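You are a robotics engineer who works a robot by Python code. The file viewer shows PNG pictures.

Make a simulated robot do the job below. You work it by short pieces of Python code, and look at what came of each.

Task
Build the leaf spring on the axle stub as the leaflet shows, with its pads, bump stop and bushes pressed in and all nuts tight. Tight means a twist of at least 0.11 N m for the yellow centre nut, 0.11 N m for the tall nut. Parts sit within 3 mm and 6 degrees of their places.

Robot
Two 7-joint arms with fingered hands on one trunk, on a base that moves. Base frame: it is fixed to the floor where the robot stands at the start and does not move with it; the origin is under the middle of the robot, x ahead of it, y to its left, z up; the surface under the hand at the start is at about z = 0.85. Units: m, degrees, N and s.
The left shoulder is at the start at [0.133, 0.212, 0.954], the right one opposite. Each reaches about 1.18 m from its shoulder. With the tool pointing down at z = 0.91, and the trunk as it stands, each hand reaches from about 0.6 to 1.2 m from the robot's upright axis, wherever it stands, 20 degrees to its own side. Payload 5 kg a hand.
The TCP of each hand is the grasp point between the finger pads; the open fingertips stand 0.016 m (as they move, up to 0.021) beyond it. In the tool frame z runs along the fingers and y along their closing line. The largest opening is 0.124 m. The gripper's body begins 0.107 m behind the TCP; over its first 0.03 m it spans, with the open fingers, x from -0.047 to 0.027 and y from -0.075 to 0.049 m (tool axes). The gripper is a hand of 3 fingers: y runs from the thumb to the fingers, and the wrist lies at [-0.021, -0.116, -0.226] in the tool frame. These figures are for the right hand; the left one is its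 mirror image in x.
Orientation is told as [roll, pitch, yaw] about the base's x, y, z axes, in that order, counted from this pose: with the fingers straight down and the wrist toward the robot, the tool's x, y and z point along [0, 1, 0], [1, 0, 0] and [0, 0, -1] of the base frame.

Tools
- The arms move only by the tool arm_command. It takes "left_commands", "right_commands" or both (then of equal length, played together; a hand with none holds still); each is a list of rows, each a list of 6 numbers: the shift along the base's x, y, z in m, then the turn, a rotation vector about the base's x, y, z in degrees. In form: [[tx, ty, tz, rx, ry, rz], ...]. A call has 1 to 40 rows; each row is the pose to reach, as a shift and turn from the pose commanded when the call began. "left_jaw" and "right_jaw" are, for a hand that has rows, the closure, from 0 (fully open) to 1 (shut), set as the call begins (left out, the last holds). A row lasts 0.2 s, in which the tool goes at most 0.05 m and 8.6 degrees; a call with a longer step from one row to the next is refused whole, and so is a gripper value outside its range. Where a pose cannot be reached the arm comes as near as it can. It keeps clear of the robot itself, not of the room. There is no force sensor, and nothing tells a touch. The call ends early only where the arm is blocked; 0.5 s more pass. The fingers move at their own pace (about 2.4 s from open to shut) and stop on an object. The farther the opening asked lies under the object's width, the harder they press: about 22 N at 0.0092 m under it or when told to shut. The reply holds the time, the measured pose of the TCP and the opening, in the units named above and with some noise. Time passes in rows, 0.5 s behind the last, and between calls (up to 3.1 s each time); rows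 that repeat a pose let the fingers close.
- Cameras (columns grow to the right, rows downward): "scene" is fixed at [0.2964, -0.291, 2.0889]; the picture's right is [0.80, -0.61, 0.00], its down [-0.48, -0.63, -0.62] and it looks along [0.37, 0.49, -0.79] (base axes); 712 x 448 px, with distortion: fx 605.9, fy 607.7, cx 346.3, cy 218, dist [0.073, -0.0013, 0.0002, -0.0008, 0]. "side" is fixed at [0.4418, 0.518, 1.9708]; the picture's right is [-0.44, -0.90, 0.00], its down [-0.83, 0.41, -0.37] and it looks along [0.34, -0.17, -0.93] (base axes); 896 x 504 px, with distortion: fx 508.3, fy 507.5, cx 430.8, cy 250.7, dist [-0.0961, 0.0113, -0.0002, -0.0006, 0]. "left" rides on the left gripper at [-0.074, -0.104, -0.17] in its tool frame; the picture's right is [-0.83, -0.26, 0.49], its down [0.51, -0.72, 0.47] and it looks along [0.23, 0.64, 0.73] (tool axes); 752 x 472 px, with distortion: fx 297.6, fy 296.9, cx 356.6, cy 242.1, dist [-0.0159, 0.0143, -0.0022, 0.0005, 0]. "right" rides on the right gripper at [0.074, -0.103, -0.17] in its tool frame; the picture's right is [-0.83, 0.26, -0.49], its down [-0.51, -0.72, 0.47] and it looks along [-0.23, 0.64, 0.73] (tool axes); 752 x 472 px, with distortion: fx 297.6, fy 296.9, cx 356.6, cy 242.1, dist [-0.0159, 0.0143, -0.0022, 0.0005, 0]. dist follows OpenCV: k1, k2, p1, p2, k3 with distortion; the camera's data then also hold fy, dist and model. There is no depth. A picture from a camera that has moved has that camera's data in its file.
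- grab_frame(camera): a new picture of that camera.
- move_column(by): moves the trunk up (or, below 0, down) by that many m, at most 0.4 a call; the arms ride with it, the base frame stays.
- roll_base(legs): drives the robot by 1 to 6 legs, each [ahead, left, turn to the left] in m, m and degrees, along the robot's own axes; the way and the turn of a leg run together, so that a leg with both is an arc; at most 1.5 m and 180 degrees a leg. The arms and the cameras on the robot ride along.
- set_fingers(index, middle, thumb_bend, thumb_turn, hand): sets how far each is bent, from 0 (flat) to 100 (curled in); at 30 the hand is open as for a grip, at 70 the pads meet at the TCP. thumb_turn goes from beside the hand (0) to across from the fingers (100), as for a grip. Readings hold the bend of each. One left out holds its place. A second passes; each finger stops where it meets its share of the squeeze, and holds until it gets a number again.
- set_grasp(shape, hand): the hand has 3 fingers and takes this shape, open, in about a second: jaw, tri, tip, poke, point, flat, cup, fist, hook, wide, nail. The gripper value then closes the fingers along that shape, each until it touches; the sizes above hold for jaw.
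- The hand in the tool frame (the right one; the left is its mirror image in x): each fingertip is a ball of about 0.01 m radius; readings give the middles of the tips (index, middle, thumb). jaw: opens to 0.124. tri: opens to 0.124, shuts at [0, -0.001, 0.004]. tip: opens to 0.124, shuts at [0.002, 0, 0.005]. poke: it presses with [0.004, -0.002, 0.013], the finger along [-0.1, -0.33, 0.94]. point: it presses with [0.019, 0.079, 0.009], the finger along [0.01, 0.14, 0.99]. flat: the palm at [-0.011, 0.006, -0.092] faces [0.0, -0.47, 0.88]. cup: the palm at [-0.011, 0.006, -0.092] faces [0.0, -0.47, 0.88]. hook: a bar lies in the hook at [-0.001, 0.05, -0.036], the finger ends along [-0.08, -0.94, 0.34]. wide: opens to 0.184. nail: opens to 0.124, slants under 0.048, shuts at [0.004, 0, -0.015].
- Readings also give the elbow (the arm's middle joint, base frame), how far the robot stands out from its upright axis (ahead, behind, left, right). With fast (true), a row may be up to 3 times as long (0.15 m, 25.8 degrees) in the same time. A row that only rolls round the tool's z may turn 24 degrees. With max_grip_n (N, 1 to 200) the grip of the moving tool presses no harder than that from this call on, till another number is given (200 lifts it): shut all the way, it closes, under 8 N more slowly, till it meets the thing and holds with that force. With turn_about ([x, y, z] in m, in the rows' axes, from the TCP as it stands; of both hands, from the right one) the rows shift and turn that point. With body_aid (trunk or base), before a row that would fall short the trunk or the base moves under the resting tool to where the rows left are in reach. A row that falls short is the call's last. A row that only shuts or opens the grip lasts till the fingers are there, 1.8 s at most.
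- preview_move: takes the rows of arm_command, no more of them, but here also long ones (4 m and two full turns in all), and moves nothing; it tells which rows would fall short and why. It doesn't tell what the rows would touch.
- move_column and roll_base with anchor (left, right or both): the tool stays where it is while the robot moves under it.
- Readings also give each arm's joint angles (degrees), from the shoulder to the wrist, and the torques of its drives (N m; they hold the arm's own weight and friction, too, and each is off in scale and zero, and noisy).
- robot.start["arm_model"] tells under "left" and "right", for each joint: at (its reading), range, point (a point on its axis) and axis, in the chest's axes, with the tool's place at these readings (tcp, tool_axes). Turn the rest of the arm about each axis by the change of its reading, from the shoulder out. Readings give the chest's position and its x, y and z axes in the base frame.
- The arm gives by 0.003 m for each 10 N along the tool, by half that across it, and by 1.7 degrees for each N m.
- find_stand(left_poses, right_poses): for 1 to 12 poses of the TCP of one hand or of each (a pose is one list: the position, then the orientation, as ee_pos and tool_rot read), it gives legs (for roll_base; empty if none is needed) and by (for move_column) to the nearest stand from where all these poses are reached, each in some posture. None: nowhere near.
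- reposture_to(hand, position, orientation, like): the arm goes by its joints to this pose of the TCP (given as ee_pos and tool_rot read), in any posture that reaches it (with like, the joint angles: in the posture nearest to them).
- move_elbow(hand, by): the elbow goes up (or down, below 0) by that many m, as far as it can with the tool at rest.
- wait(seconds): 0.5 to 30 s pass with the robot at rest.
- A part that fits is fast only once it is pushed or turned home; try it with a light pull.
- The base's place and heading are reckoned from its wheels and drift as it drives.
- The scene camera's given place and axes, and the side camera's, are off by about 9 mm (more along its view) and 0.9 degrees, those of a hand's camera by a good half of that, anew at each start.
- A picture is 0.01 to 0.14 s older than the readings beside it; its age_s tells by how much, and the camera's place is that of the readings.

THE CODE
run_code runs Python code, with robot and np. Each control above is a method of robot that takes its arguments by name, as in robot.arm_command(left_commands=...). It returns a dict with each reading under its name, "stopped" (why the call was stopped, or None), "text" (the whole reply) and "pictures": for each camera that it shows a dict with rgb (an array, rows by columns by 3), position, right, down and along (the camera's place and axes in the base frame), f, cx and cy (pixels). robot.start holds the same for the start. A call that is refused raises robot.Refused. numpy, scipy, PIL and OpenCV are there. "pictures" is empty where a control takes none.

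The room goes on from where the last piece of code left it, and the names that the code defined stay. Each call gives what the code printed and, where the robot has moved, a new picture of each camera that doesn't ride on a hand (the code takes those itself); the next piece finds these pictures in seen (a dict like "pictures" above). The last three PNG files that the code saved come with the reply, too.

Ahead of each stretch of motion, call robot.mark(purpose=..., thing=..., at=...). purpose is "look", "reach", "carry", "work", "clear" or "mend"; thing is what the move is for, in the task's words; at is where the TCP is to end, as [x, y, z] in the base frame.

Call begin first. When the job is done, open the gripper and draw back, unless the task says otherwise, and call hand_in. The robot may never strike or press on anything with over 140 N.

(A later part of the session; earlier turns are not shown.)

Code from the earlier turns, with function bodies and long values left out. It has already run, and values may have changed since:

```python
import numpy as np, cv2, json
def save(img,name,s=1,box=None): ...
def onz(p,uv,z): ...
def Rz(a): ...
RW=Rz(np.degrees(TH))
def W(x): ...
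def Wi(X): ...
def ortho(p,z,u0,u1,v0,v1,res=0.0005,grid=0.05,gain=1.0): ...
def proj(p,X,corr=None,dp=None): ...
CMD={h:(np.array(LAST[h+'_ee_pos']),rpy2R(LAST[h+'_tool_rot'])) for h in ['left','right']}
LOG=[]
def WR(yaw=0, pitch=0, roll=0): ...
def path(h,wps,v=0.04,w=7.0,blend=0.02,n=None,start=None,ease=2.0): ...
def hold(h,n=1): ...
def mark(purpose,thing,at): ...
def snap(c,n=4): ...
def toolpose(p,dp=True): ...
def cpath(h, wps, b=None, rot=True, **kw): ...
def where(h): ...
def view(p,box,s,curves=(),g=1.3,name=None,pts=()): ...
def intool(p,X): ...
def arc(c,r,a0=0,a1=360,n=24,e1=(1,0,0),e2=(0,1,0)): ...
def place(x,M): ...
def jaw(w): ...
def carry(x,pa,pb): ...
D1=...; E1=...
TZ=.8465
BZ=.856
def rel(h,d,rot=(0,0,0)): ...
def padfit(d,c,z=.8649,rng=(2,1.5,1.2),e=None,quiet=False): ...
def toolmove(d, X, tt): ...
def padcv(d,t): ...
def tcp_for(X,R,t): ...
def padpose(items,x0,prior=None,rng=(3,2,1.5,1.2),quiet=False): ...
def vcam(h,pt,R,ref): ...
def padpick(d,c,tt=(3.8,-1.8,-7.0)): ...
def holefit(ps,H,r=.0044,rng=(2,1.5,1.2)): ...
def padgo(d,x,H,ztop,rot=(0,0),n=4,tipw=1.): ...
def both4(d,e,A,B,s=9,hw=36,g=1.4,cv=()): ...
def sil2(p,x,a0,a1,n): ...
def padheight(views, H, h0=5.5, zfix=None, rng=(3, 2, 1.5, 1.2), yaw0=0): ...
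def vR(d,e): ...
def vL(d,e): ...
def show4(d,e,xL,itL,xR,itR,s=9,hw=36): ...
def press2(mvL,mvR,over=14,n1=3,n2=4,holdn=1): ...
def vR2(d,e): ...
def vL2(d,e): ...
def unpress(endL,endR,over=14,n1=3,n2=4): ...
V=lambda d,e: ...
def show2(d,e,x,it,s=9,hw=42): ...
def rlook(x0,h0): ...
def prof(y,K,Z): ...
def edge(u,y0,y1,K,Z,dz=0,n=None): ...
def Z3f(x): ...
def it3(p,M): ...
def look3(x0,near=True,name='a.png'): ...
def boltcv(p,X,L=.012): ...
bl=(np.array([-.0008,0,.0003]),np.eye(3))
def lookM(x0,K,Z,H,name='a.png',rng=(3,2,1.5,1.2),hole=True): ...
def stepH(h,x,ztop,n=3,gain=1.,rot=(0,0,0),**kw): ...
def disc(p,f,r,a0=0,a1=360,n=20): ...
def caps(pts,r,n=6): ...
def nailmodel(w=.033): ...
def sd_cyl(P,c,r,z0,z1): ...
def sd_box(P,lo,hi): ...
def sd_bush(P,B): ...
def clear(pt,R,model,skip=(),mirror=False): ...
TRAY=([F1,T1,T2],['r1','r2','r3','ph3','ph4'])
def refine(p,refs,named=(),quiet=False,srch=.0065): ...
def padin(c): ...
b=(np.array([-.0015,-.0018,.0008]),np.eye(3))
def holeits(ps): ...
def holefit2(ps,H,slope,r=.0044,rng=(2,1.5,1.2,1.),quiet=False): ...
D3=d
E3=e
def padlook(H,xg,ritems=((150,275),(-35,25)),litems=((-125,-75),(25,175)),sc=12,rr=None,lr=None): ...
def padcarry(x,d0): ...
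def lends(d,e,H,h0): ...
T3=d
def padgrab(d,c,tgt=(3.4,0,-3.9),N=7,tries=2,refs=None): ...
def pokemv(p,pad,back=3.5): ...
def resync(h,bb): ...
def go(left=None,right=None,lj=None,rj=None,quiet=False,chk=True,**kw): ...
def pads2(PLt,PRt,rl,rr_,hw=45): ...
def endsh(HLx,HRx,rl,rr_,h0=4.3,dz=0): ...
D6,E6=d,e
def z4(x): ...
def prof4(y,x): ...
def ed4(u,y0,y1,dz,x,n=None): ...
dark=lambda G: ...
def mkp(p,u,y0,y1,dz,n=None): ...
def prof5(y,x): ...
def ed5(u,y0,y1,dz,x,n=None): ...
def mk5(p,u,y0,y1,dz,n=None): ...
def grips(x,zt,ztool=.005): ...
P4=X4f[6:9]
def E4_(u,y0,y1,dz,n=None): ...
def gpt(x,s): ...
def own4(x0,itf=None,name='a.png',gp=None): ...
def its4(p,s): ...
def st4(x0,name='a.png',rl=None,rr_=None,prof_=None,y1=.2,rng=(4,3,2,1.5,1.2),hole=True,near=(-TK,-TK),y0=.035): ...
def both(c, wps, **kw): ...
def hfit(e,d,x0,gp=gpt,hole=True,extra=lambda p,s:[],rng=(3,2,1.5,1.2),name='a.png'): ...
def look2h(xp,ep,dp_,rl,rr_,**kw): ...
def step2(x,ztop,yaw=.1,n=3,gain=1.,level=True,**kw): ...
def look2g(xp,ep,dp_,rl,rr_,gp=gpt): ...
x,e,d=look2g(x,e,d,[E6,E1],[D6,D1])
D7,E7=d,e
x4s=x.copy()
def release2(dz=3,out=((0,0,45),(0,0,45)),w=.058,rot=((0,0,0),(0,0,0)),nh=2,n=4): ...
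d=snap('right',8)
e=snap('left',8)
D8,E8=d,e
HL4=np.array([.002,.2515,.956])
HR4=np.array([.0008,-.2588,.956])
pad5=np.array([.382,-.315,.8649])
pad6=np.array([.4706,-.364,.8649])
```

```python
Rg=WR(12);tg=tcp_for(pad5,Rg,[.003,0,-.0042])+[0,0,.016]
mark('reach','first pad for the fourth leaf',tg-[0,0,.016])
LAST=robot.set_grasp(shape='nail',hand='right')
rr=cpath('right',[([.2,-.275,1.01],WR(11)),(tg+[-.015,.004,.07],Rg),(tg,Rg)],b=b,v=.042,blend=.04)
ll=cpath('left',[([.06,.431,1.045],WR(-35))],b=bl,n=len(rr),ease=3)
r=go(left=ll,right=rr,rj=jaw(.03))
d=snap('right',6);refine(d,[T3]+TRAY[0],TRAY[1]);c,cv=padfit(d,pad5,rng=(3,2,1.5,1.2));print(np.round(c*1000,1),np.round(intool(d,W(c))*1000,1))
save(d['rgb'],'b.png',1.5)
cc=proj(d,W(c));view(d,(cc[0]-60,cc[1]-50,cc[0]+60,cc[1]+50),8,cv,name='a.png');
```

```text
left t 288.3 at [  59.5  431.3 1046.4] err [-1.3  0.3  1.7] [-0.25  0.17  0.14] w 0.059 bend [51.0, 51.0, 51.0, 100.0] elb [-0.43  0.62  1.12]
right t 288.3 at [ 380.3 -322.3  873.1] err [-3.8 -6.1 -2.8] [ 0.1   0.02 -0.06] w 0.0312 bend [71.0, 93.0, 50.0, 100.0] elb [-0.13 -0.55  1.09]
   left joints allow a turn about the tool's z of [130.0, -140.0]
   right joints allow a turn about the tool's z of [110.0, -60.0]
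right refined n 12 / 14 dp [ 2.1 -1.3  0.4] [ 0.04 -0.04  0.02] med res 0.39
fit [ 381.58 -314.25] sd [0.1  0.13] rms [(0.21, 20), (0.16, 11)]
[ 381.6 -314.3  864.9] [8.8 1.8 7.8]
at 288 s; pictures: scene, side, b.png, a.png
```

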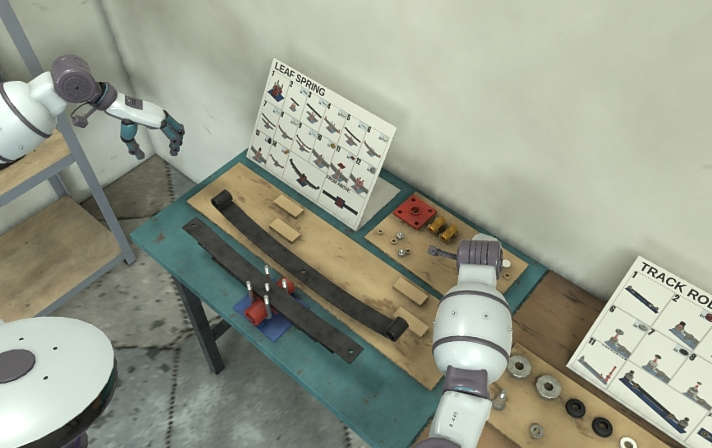

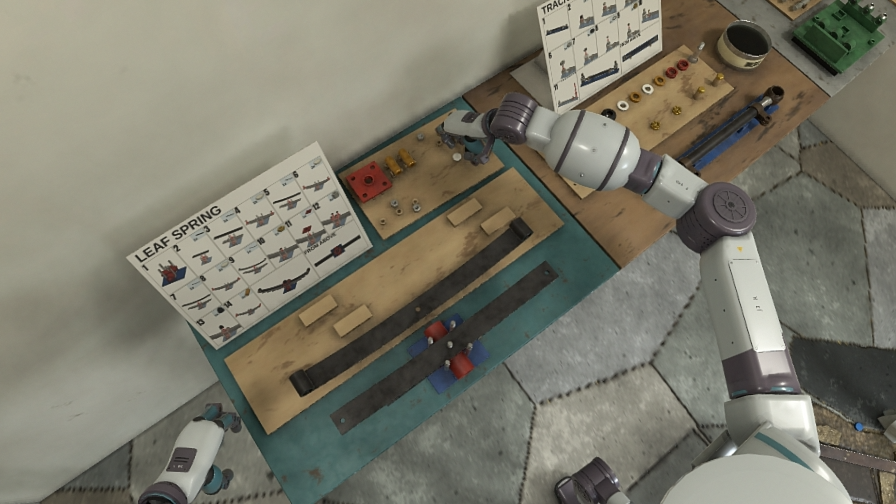

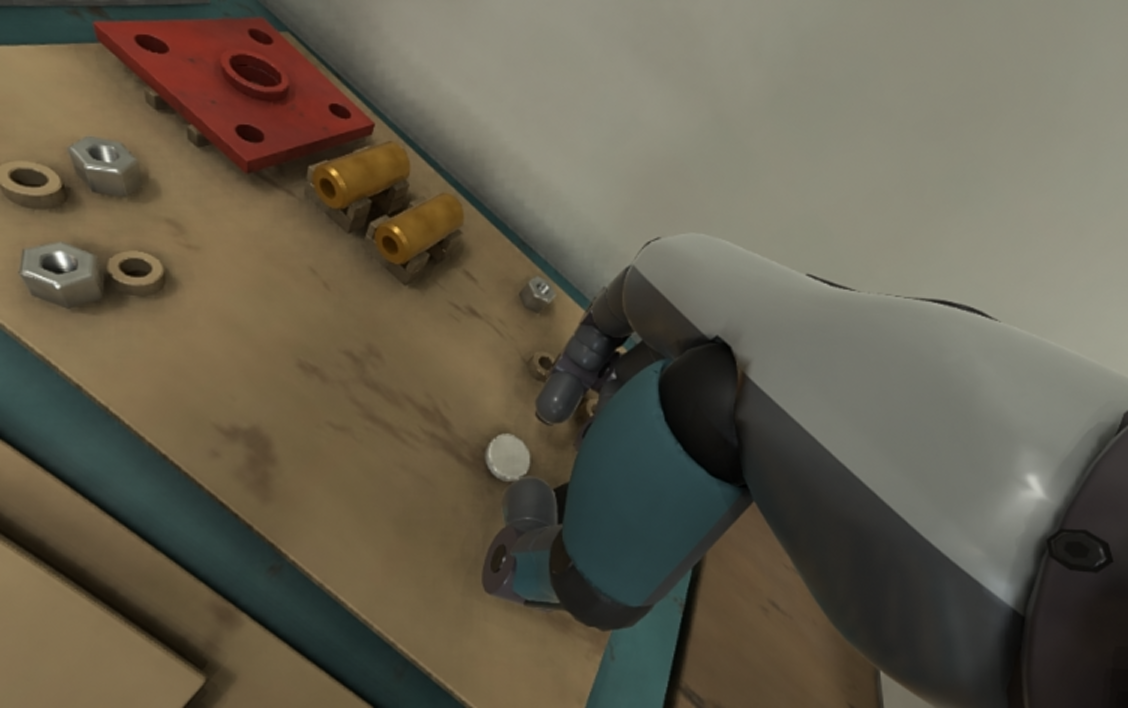

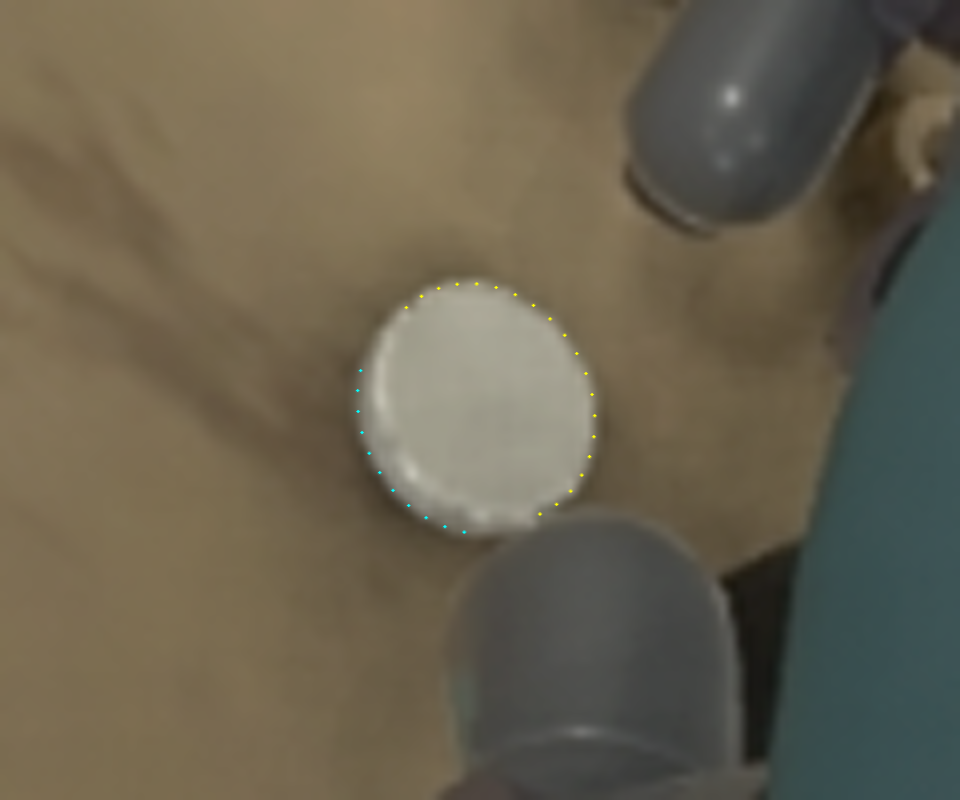

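```python
T4=d
d=snap('right',6);refine(d,[T4]+TRAY[0],TRAY[1]);c,cv=padfit(d,c,quiet=True);print(np.round(intool(d,W(c))*1000,1));where('right')
t,d,c=padgrab(d,c,tgt=(3.0,0,-4.3),refs=[T4,T3]+TRAY[0])
cc=proj(d,W(c));view(d,(cc[0]-50,cc[1]-45,cc[0]+50,cc[1]+45),9,padcv(d,t/1000) if t is not None else [],name='a.png');
```

```text
right refined n 35 / 38 dp [ 2.1 -1.3  0.4] [ 0.04 -0.04  0.03] med res 0.08
[8.8 1.8 7.8]
right true [ 379.5 -322.1  872.2] rpy [ 0.09 -0.08 11.95] off cmd [-4.7 -6.  -3.7]
mv [  0.5   6.1 -12.1]
right refined n 26 / 30 dp [ 1.7 -0.9 -0.9] [-0.02 -0.05 -0.02] med res 0.17
pad [ 381.5 -314.3  864.9] in tool [ 1.5 -1.4 -3.8]
mv [-1.1 -1.8 -0.5]
right refined n 26 / 28 dp [ 0.5 -1.1 -0.7] [ 0.06 -0.03  0.08] med res 0.12
pad [ 381.5 -314.4  864.9] in tool [ 3.   0.9 -3.5]
right t 291.2 at [ 382.3 -315.3  863.4] err [-1.2 -3.5  0.1] [ 0.1   0.02 -0.06] w 0.0011 bend [75.0, 93.0, 51.0, 100.0] elb [-0.13 -0.55  1.08]
   right joints allow a turn about the tool's z of [110.0, -60.0]
[[0.0063, 0.0088, -0.013], [-0.0133, -0.0043, -0.0566], [0.0031, -0.0136, -0.0161]]
at 291 s; pictures: scene, side, a.png
```

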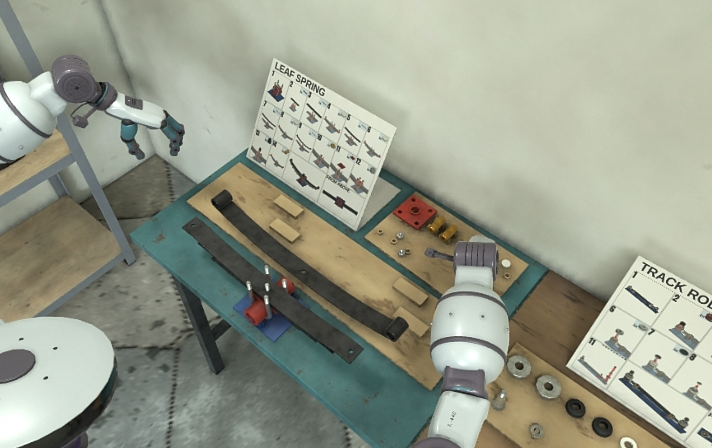

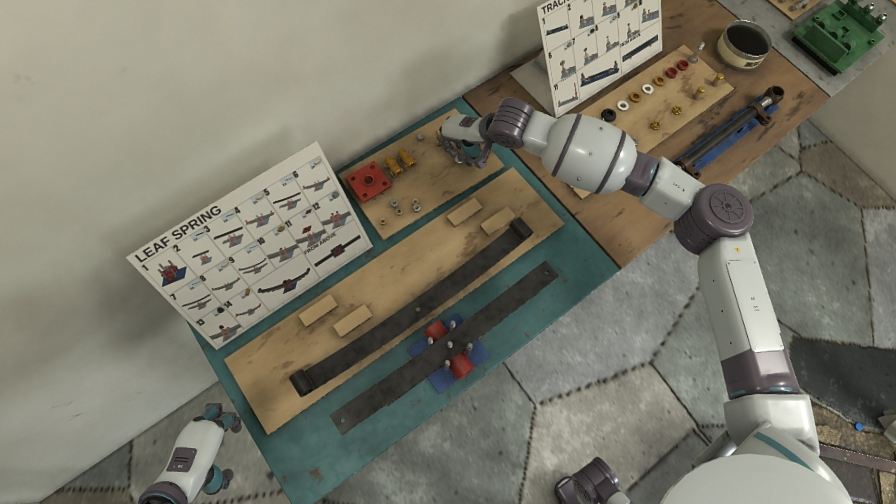

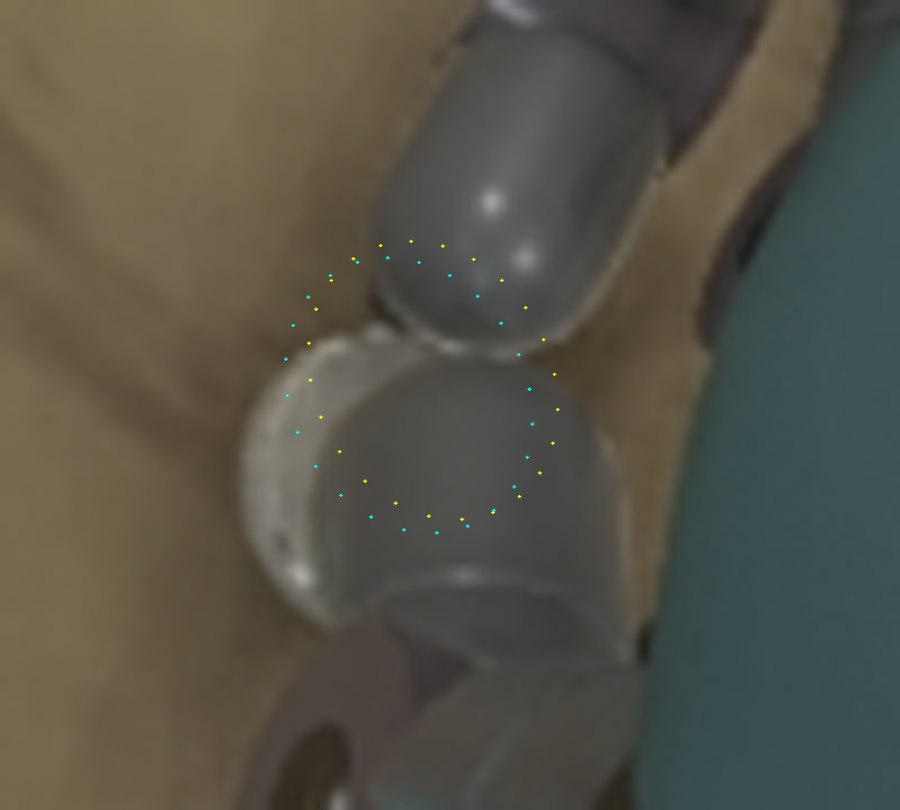

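```python
mark('mend','first pad for the fourth leaf',Wi(CMD['right'][0]))
r=go(right=path('right',[rel('right',[0,0,5])],n=2,ease=.5),rj=jaw(.036))
d=snap('right',8);refine(d,[T4,T3]+TRAY[0],TRAY[1])
cc=proj(d,W(c));view(d,(cc[0]-50,cc[1]-45,cc[0]+50,cc[1]+45),9,[W(arc(c,.011))],name='a.png');
s_=snap('side',4);cc=proj(s_,W(c));view(s_,(cc[0]-25,cc[1]-25,cc[0]+25,cc[1]+25),14,[W(arc(c,.011))],name='b.png');
```

```text
right t 292.1 at [ 380.4 -314.6  867.6] err [-3.1 -2.8 -0.7] [ 0.1   0.02 -0.06] w 0.0349 bend [70.0, 93.0, 50.0, 100.0] elb [-0.13 -0.55  1.08]
   right joints allow a turn about the tool's z of [120.0, -60.0]
right refined n 28 / 31 dp [ 0.5 -0.7 -1.7] [-0.02  0.03 -0.04] med res 0.18
at 292 s; pictures: scene, side, a.png, b.png
```

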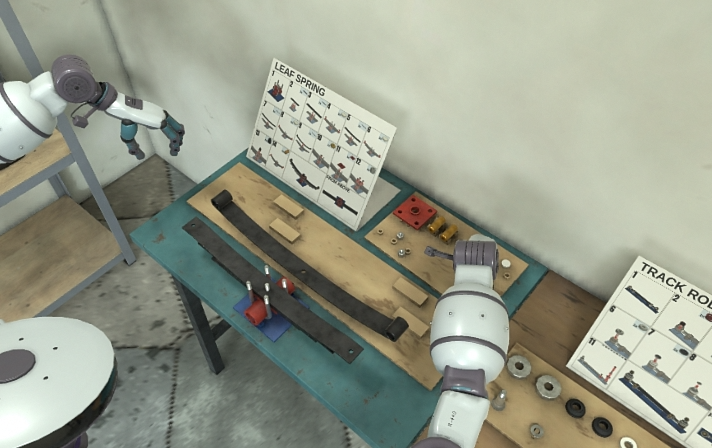

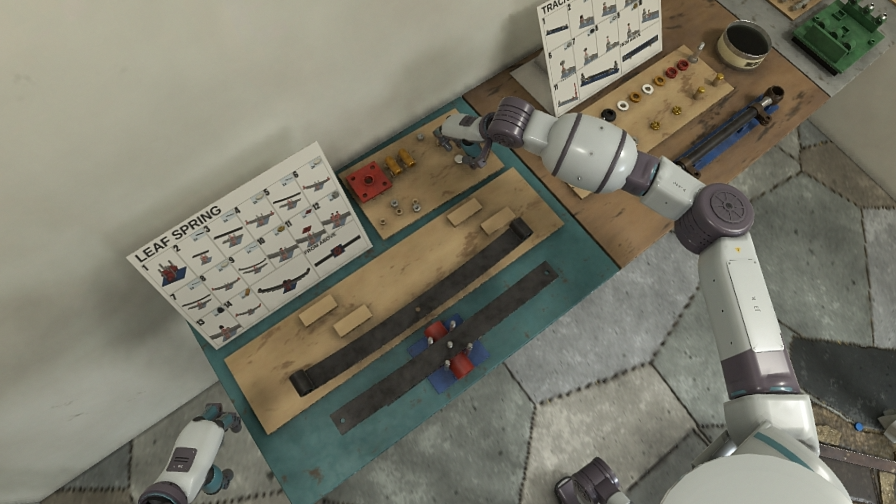

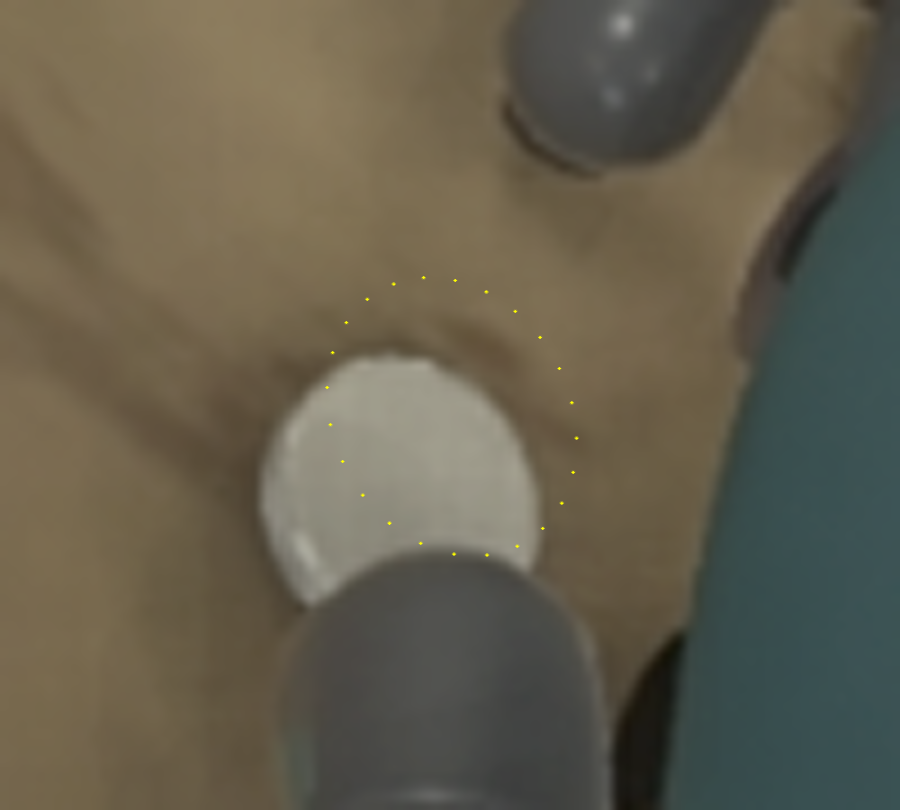

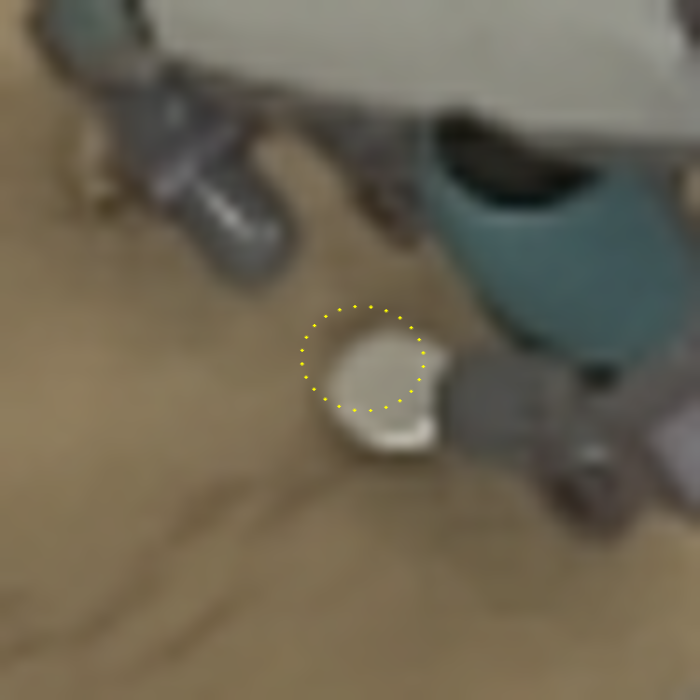

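```python
c0=Wi(onz(d,cc_ if False else (proj(d,W(c))+[-4.5,8.5]),.8649))
x,its=padpose([(d,150,350)],np.r_[c0,0,0],prior=lambda x:[(x[2]-.8649)/.0002]);print(intool(d,W(x[:3]))*1000)
c=x[:3].copy();c[2]=.8649
def padgrab(d,c,tgt=(3.3,-.8,-6.5),N=7,tries=2,refs=None):
    for k in range(tries):
        mv=toolmove(d,c,tgt);print('mv',np.round(mv,1))
        wp=[rel('right',np.r_[mv[:2],mv[2]*.25]),rel('right',mv)] if np.linalg.norm(mv[:2])>5 else [rel('right',mv)]
        r=go(right=path('right',wp,n=(3 if len(wp)>1 else 2) if np.linalg.norm(mv)>5 else 1,ease=.5,blend=.003),quiet=True)
        d=snap('right',6);refine(d,refs or TRAY[0],TRAY[1]);x,its=padpose([(d,150,350)],np.r_[c,0,0],prior=lambda x:[(x[2]-.8649)/.00002,x[3]*10,x[4]*10],quiet=True);c=np.r_[x[:2],.8649]
        t=intool(d,W(c))*1000;print('pad',np.round(c*1000,1),'in tool',np.round(t,1))
        if d.get('nl',0)<4: return None,d,c
        if abs(t[0]-tgt[0])<1.2 and abs(t[1]-tgt[1])<2.5 and -7.8<t[2]<-5.3: break
    else: return None,d,c
    r=go(right=hold('right',1),rj=1.0,max_grip_n=N);print(r['right_fingertips'])
    return t,snap('right',6),c
if abs(x[3])<8 and abs(x[4])<8:
    t,d,c=padgrab(d,c,refs=[T4,T3]+TRAY[0])
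    cc=proj(d,W(c));view(d,(cc[0]-50,cc[1]-45,cc[0]+50,cc[1]+45),9,padcv(d,t/1000) if t is not None else [],name='a.png');
```

```text
fit [ 373.69 -315.08  864.9    -0.81   -0.75] sd [0.29 0.24 0.2  3.8  2.58] rms [(0.16, 20)]
[ 2.5171 -6.7072  1.658 ]
mv [-5.6 -2.  -8.2]
right refined n 26 / 27 dp [ 1.4 -1.6 -1.5] [-0.06 -0.1  -0.03] med res 0.18
pad [ 373.8 -315.   864.9] in tool [ 2.7 -1.7 -6. ]
right t 295.0 at [ 375.8 -315.5  861.3] err [-2.2 -1.8  1.2] [ 0.1   0.02 -0.06] w 0.0118 bend [74.0, 96.0, 50.0, 100.0] elb [-0.13 -0.55  1.08]
   right joints allow a turn about the tool's z of [120.0, -70.0]
[[0.0055, 0.014, -0.0143], [-0.0132, -0.0037, -0.0636], [0.0032, -0.021, -0.0163]]
at 295 s; pictures: scene, side, a.png
```

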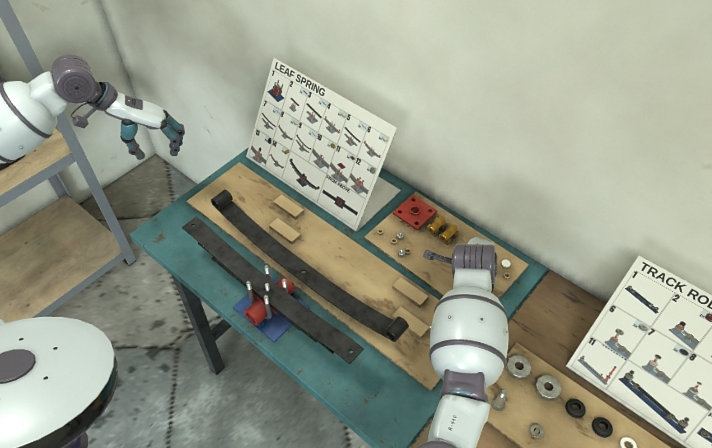

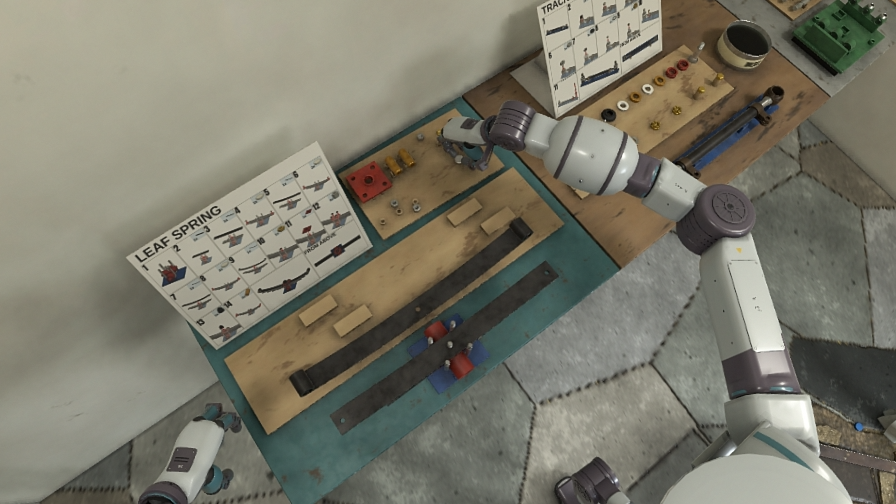

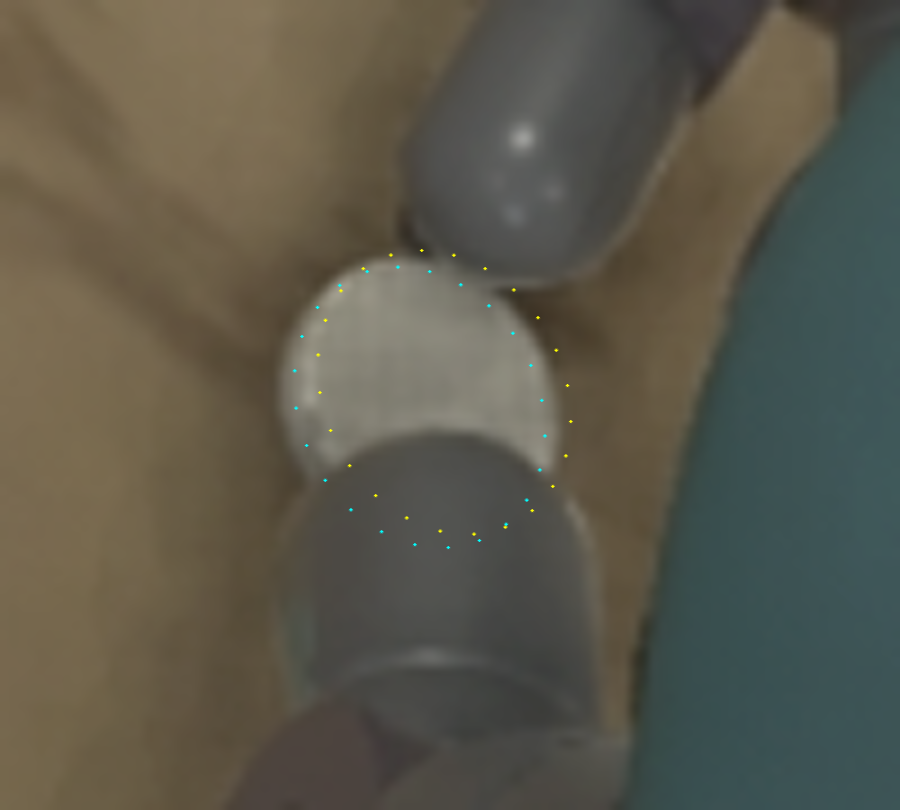

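```python
d=snap('right',8);refine(d,[T4,T3]+TRAY[0],TRAY[1],quiet=True)
x,its=padpose([(d,140,275),(d,-25,15)],np.r_[c,0,0],prior=lambda x:[(x[2]-.8652)/.0005]);tin=intool(d,W(x[:3]));print(tin*1000)
xg0,dg0=x.copy(),d
Rh=WR(22);tgh=tcp_for(HL4+[0,0,.04],Rh,tin)
mark('carry','pad to the left end hole of the fourth leaf',tgh-[0,0,.034])
r=go(right=path('right',[rel('right',[0,0,40])],n=4,ease=1),quiet=True)
d=snap('right',4);cc=proj(d,toolpose(d)[0]+toolpose(d)[1]@tin);print(r['right_gripper_width'])
pa=d['rgb'][int(cc[1])-6:int(cc[1])+1,int(cc[0])-6:int(cc[0])+1].reshape(-1,3).mean(0);print(pa)
if pa[2]>.8*pa[0] and pa[0]>90 and r['right_gripper_width']>.007:
    rr=cpath('right',[([.35,-.29,.95],WR(13)),([.23,-.12,1.015],WR(16)),(tgh+[.03,-.04,.025],Rh),(tgh,Rh)],b=b,v=.04,blend=.04)
    r=go(right=rr)
    d=snap('right',8);e=snap('left',8);refine(d,[D3,E3,E8,E1],['uNL']);refine(e,[E3,E1,E8],['uNL'])
    save(np.vstack([d['rgb'],e['rgb']]),'b.png',1.3)
    HL4,its=holefit2([d,e],HL4,0,rng=(3,2,1.2,1));show2(d,e,HL4,its,s=16,hw=22)
```

```text
fit [ 372.92 -314.58  865.19    0.59    0.12] sd [0.38 0.19 0.5  2.52 2.79] rms [(0.13, 13), (0.08, 4)]
[ 3.1839 -2.5215 -5.5782]
0.0117
[106.5714 104.8163  92.449 ]
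right t 300.6 at [  7.3 250.2 987.8] err [ 0.3 -1.1 -1.8] [-0.09 -0.04 -0.16] w 0.0116 bend [74.0, 100.0, 50.0, 100.0] elb [-0.05 -0.25  1.19]
   right joints allow a turn about the tool's z of [110.0, -190.0]
right refined n 48 / 48 dp [ 0.   1.5 -0.8] [0.04 0.04 0.13] med res 0.13
left refined n 51 / 51 dp [-0.8  1.2 -0.7] [0.02 0.03 0.08] med res 0.13
fit [  2.23 251.56 955.81] sd [0.23 0.18 0.42] rms [(0.08, 8), (0.18, 8), (0.08, 7), (0.45, 6), (0.36, 8), (0.28, 7)]
at 301 s; pictures: scene, side, b.png, a.png
```

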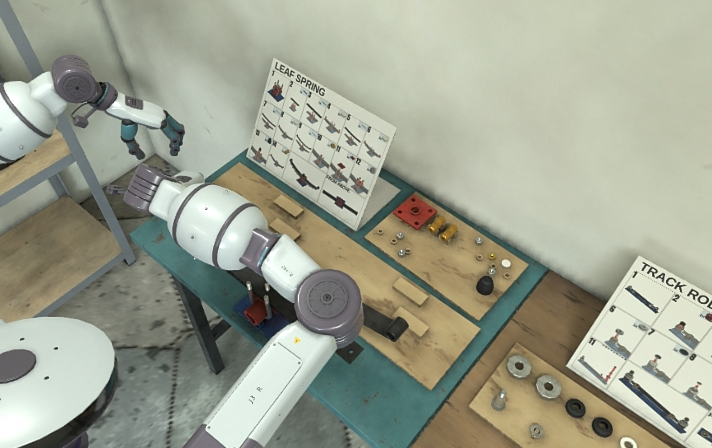

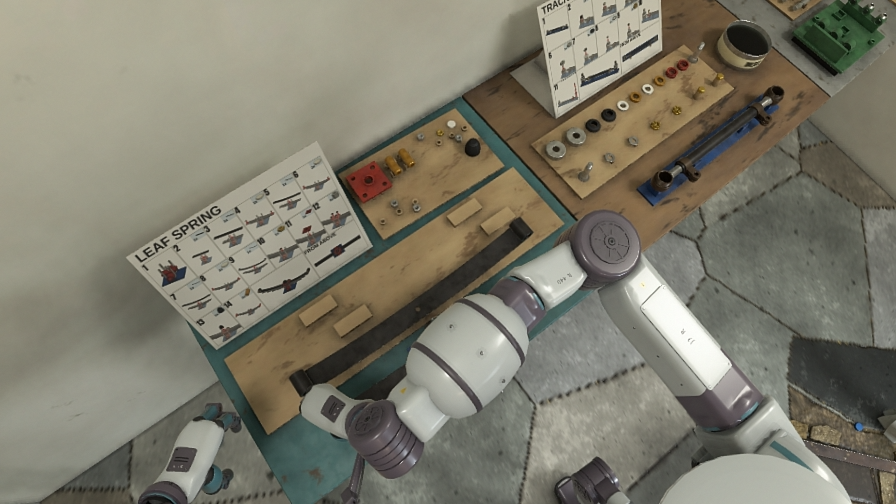

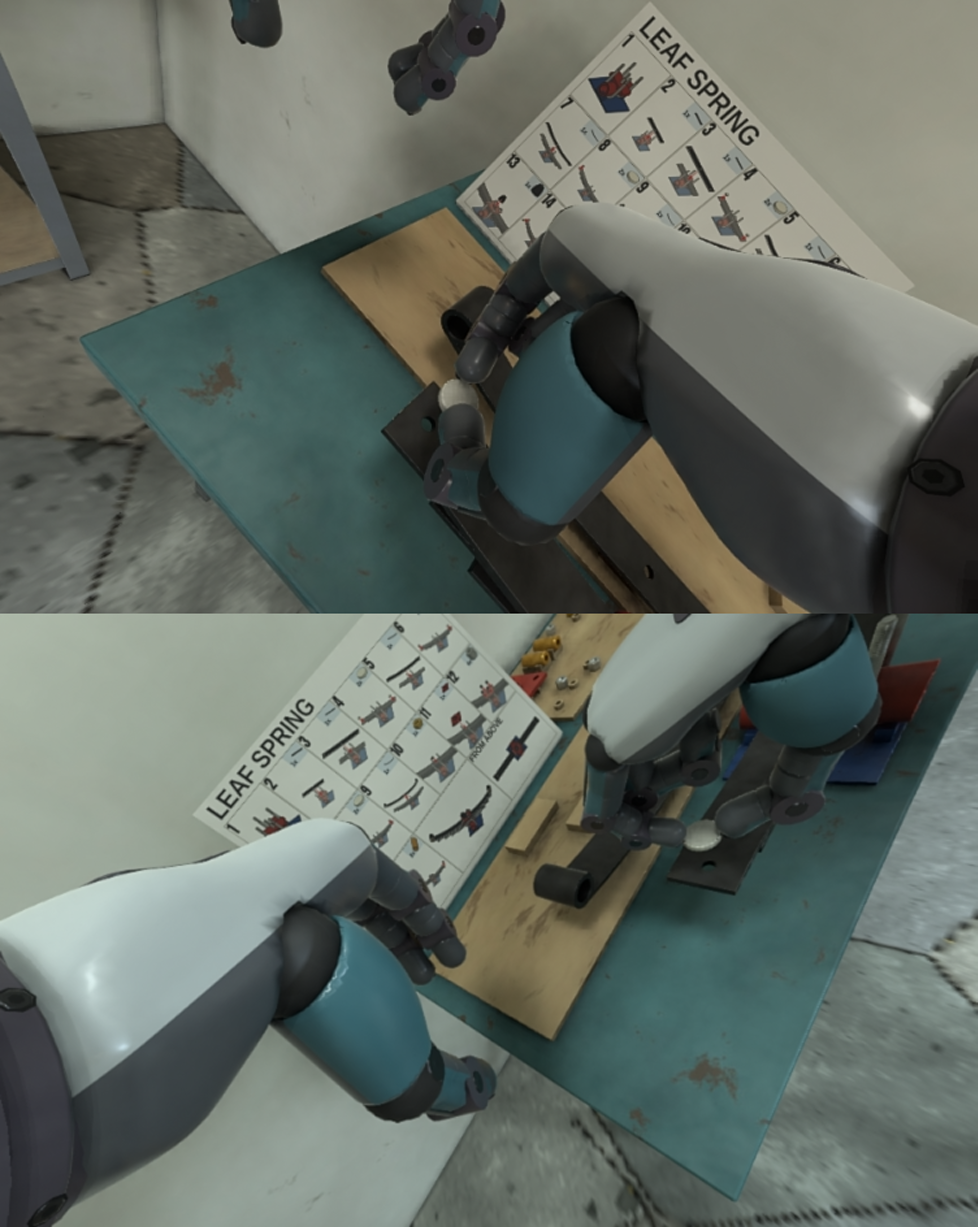

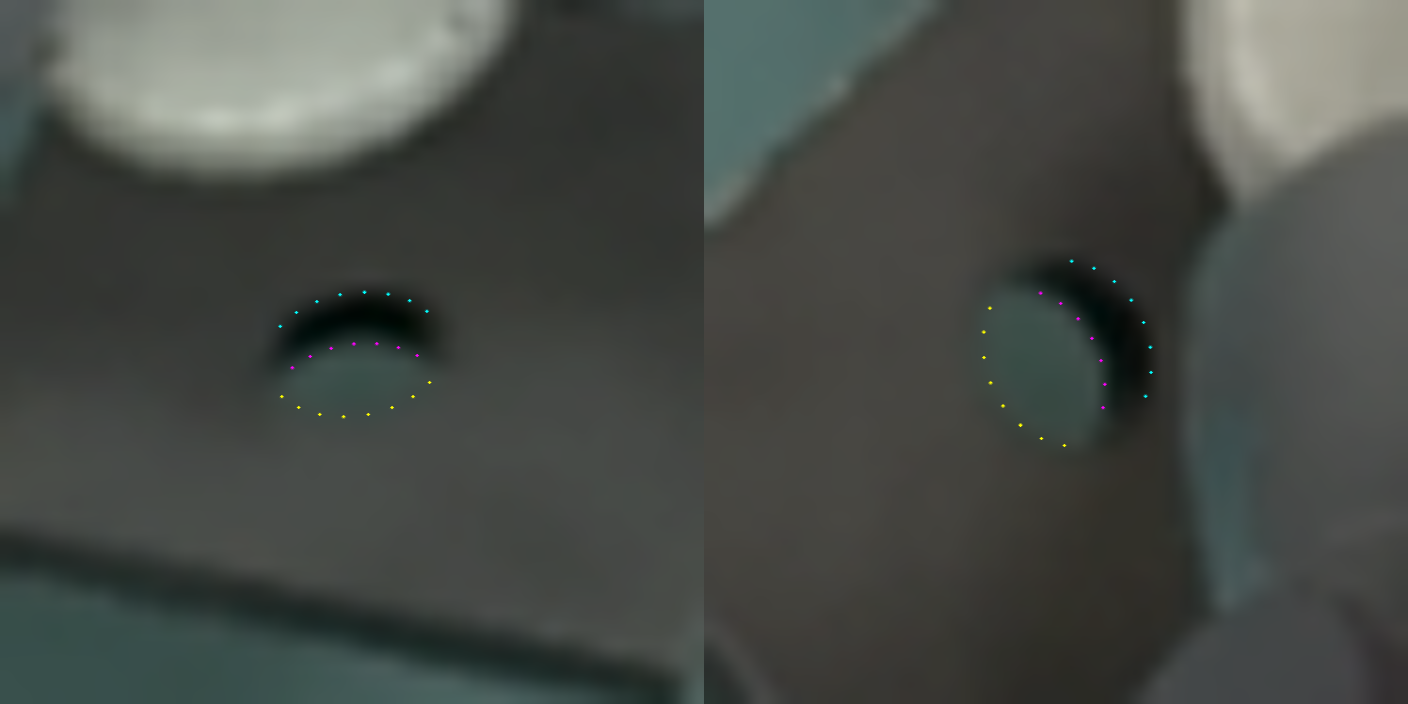

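```python
D9,E9=d,e
x,its=padpose([(d,150,275),(d,-30,15),(e,-125,-75),(e,25,175)],carry(np.r_[xg0,0],dg0,d)[:5]);print(np.round(intool(d,W(x[:3]))*1000,1))
if abs(x[3])<12 and abs(x[4])<12:
    r=padgo(d,x,HL4,.0125,rot=(-x[3]*.7,-x[4]*.7),n=4)
    x,d,e=padlook(HL4,padcarry(x,d),ritems=((150,275),(-30,15)),rr=[D9],lr=[E9])
else: show2(d,e,x,its,s=12,hw=28)
```

```text
fit [  4.67 253.91 993.26  -5.96   0.27] sd [0.18 0.19 0.32 1.59 1.93] rms [(0.22, 12), (0.13, 4), (0.15, 5), (0.12, 14)]
[ 3.1 -1.5 -4.5]
mv [ -2.4  -1.7 -25.1]
right t 301.8 at [  3.4 246.6 963.9] err [-1.3 -3.  -0.6] [ 0.1   0.29 -0.09] w 0.0116 bend [74.0, 100.0, 50.0, 100.0] elb [-0.05 -0.27  1.17]
   right joints allow a turn about the tool's z of [110.0, -220.0]
nl 30 52
fit [  0.48 250.38 968.54  -4.08  -1.76] sd [0.18 0.16 0.29 1.7  2.12] rms [(0.19, 12), (0.12, 4), (0.07, 5), (0.23, 14)]
pad-hole [-1.8 -1.2 12.7] tip [-1.5 -1.8  3.7] in tool [ 3.1 -1.2 -4.3]
at 302 s; pictures: scene, side, a.png
```

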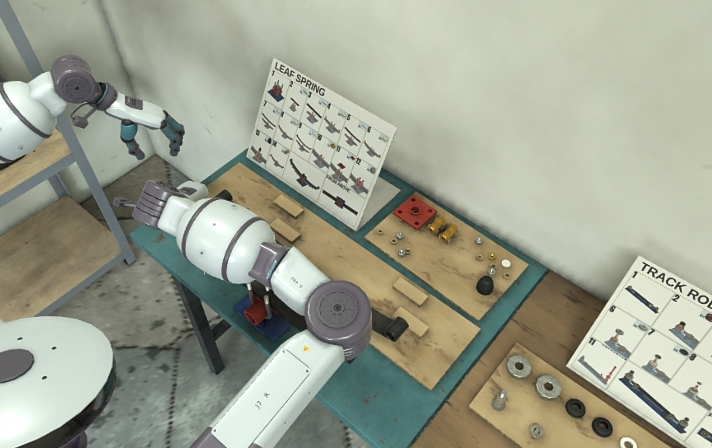

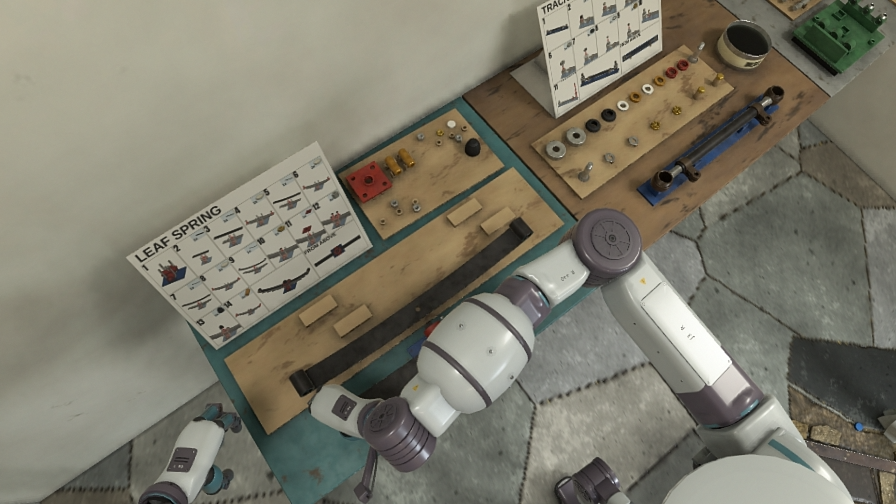

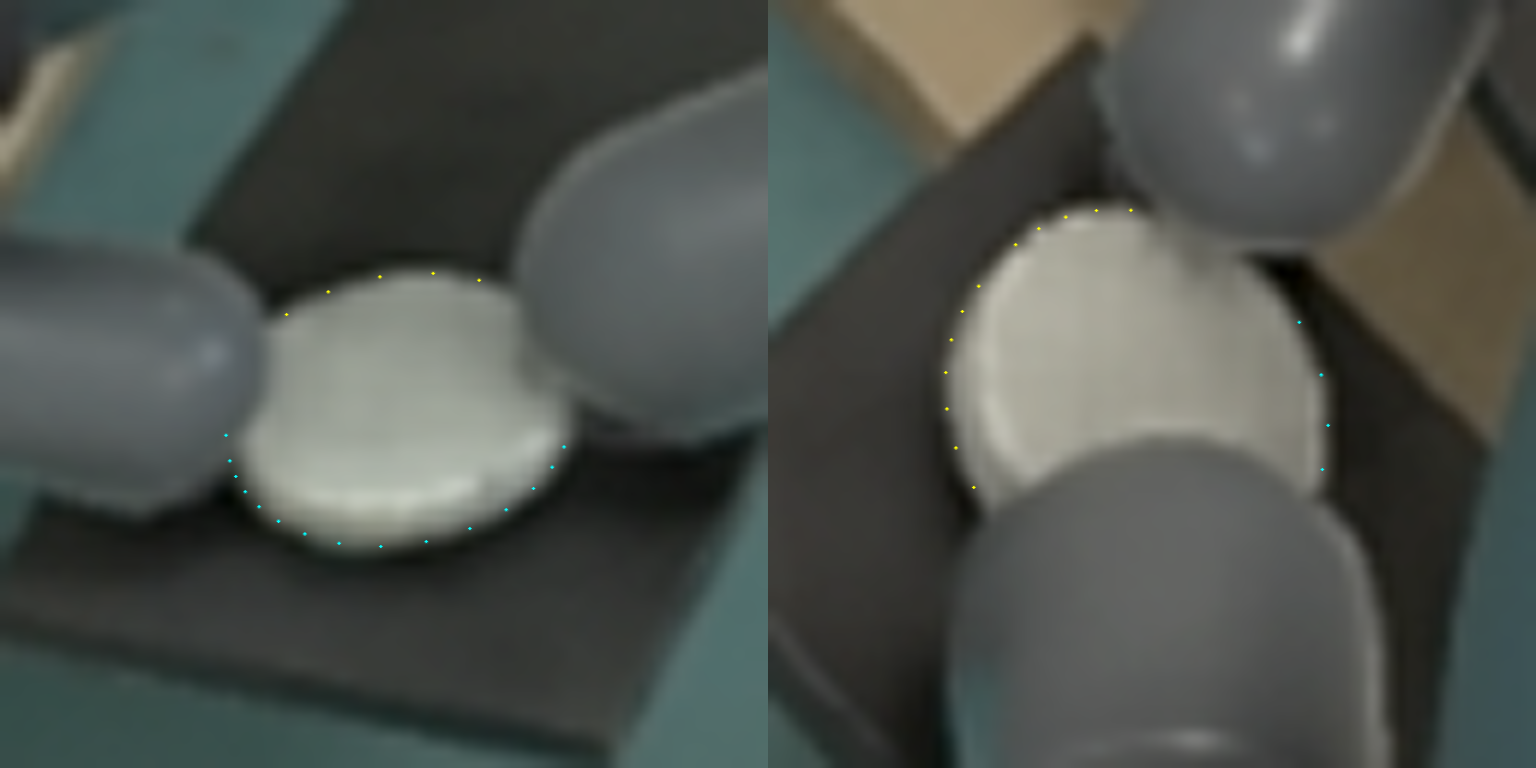

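```python
a1=path('right',[rel('right',[1.8,1.8,-1.5])],n=1,ease=.5)
a2=path('right',[rel('right',[1.8,1.8,-7.8])],n=3,ease=.5,start=a1[-1])
r=go(right=a1+a2);print(r['right_joint torques'],LOG[-2][1]['right_joint torques'])
x,d,e=padlook(HL4,np.r_[HL4[:2],HL4[2]+.0068,0,0],ritems=((150,275),(-30,15)),rr=[D9],lr=[E9])
```

```text
right t 303.0 at [  4.  248.3 956.6] err [-2.4 -3.1 -0.1] [ 0.19  0.33 -0.09] w 0.0116 bend [74.0, 100.0, 50.0, 100.0] elb [-0.05 -0.27  1.16]
   right joints allow a turn about the tool's z of [110.0, -220.0]
[34.63, 3.84, 20.32, -6.6, -1.12, -0.12, -0.42] [36.48, 3.59, 21.82, -6.51, -1.31, 0.02, -0.34]
nl 26 52
fit [  1.06 251.59 962.43   0.09  -1.58] sd [0.2  0.15 0.31 1.64 2.1 ] rms [(0.21, 12), (0.04, 4), (0.18, 5), (0.3, 14)]
pad-hole [-1.2  0.   6.6] tip [-0.9  0.  -2.4] in tool [ 3.2 -1.8 -5.3]
at 303 s; pictures: scene, side, a.png
```

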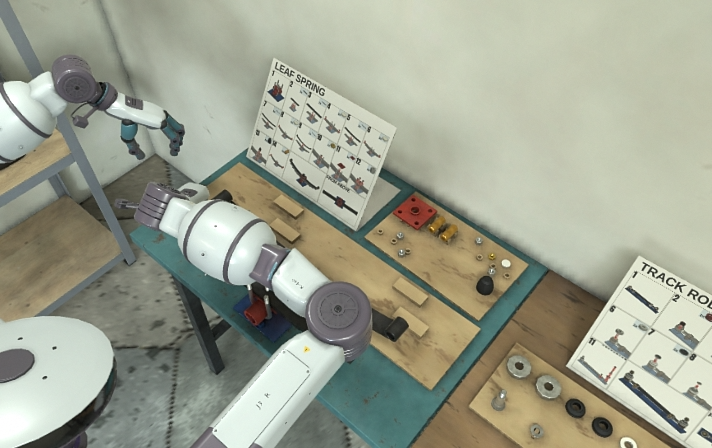

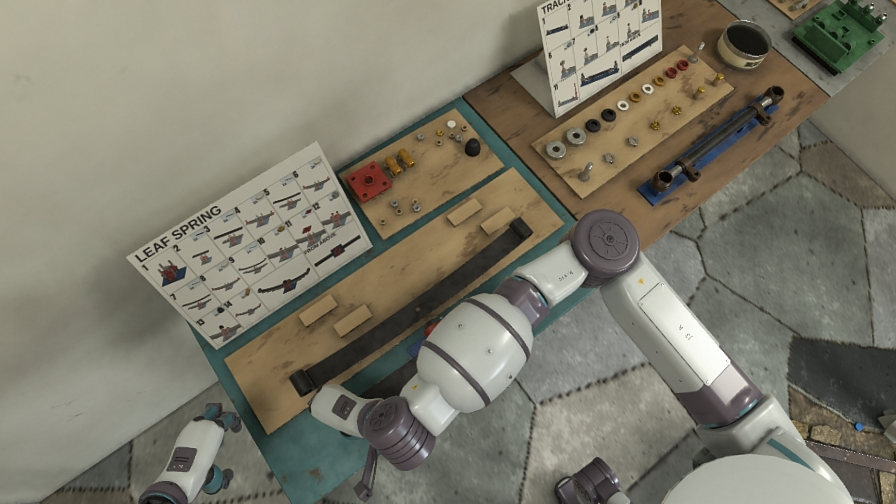

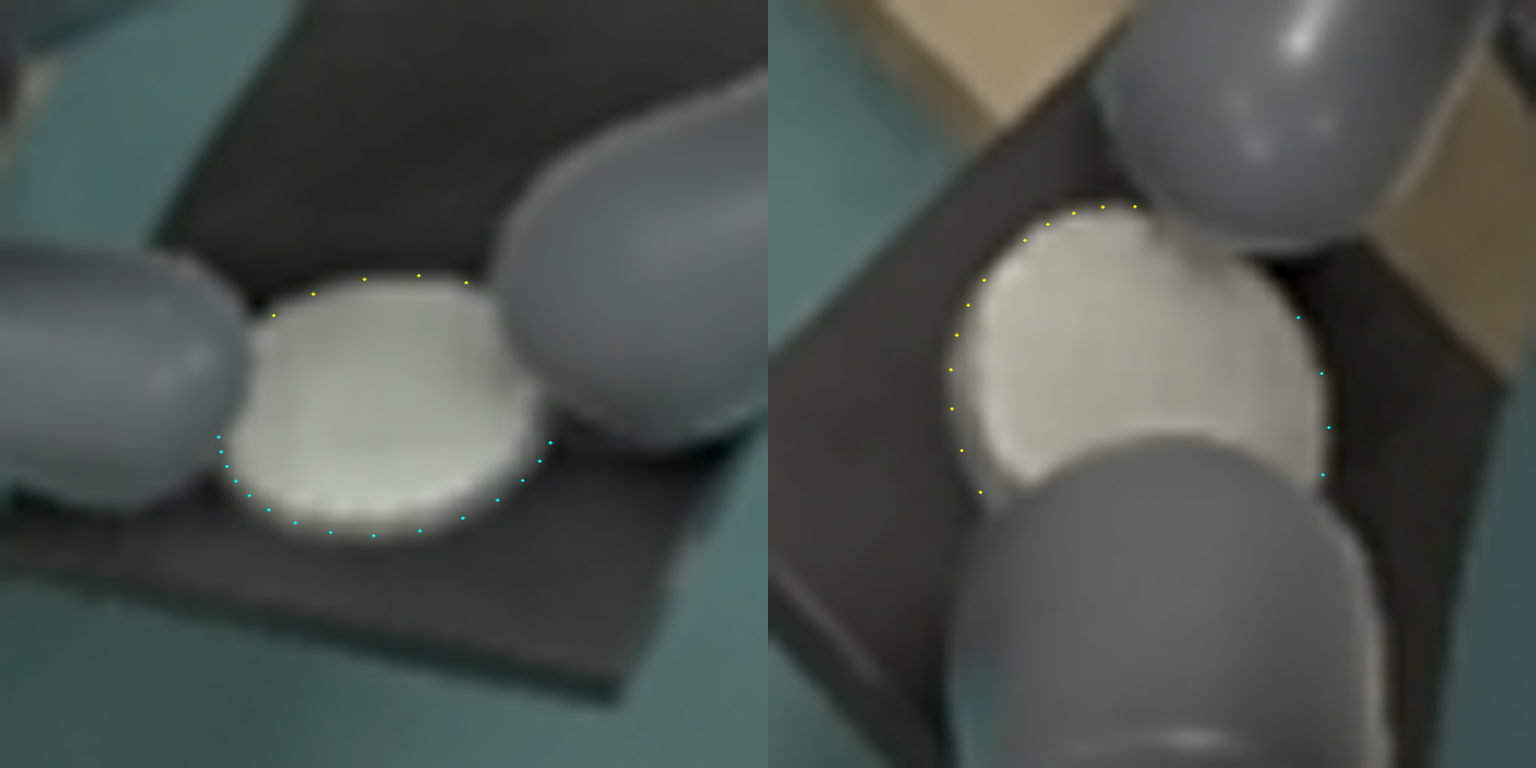

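```python
print([np.round(Wi(onz(D9,np.array(q)/1.3,0.))*1000) for q in((166,124),(220,185),(278,249))])
print([np.round(Wi(onz(T4,np.array(q)/1.5,TZ))*1000) for q in((265,18),(380,115),(470,205),(585,300))])
print([np.round(Wi(onz(T4,np.array(q)/1.5,BZ))*1000) for q in((285,35),(470,218),(580,312))])
s_=snap('side',4);im=ortho(s_,TZ,.28,.62,-.47,0,.0005,.05);save(im,'a.png')
for yw in(30,40,45):
    R=WR(yw);tp=tcp_for(pad6,R,[.0033,0,-.0065]);M=nailmodel(.03);P=np.array([tp+(RW.T@R)@m[0] for m in M]);print(yw,(P[:,0]+[m[1] for m in M]).max(),clear(tp,R,M,skip=('pad1','pad2','pad5','pad6')))
```

```text
[array([ 535., 1458.,    0.]), array([ 537., 1181.,    0.]), array([543., 888.,   0.])]
[array([528., -23., 846.]), array([ 534., -114.,  846.]), array([ 527., -200.,  846.]), array([ 534., -304.,  846.])]
[array([516., -50., 856.]), array([ 504., -210.,  856.]), array([ 508., -304.,  856.])]
30 0.5388813972081441 ('n4', np.float64(14.3))
40 0.5362810328481805 ('ny', np.float64(11.5))
45 0.534345140623347 ('ny', np.float64(9.5))
at 303 s; pictures: a.png
```

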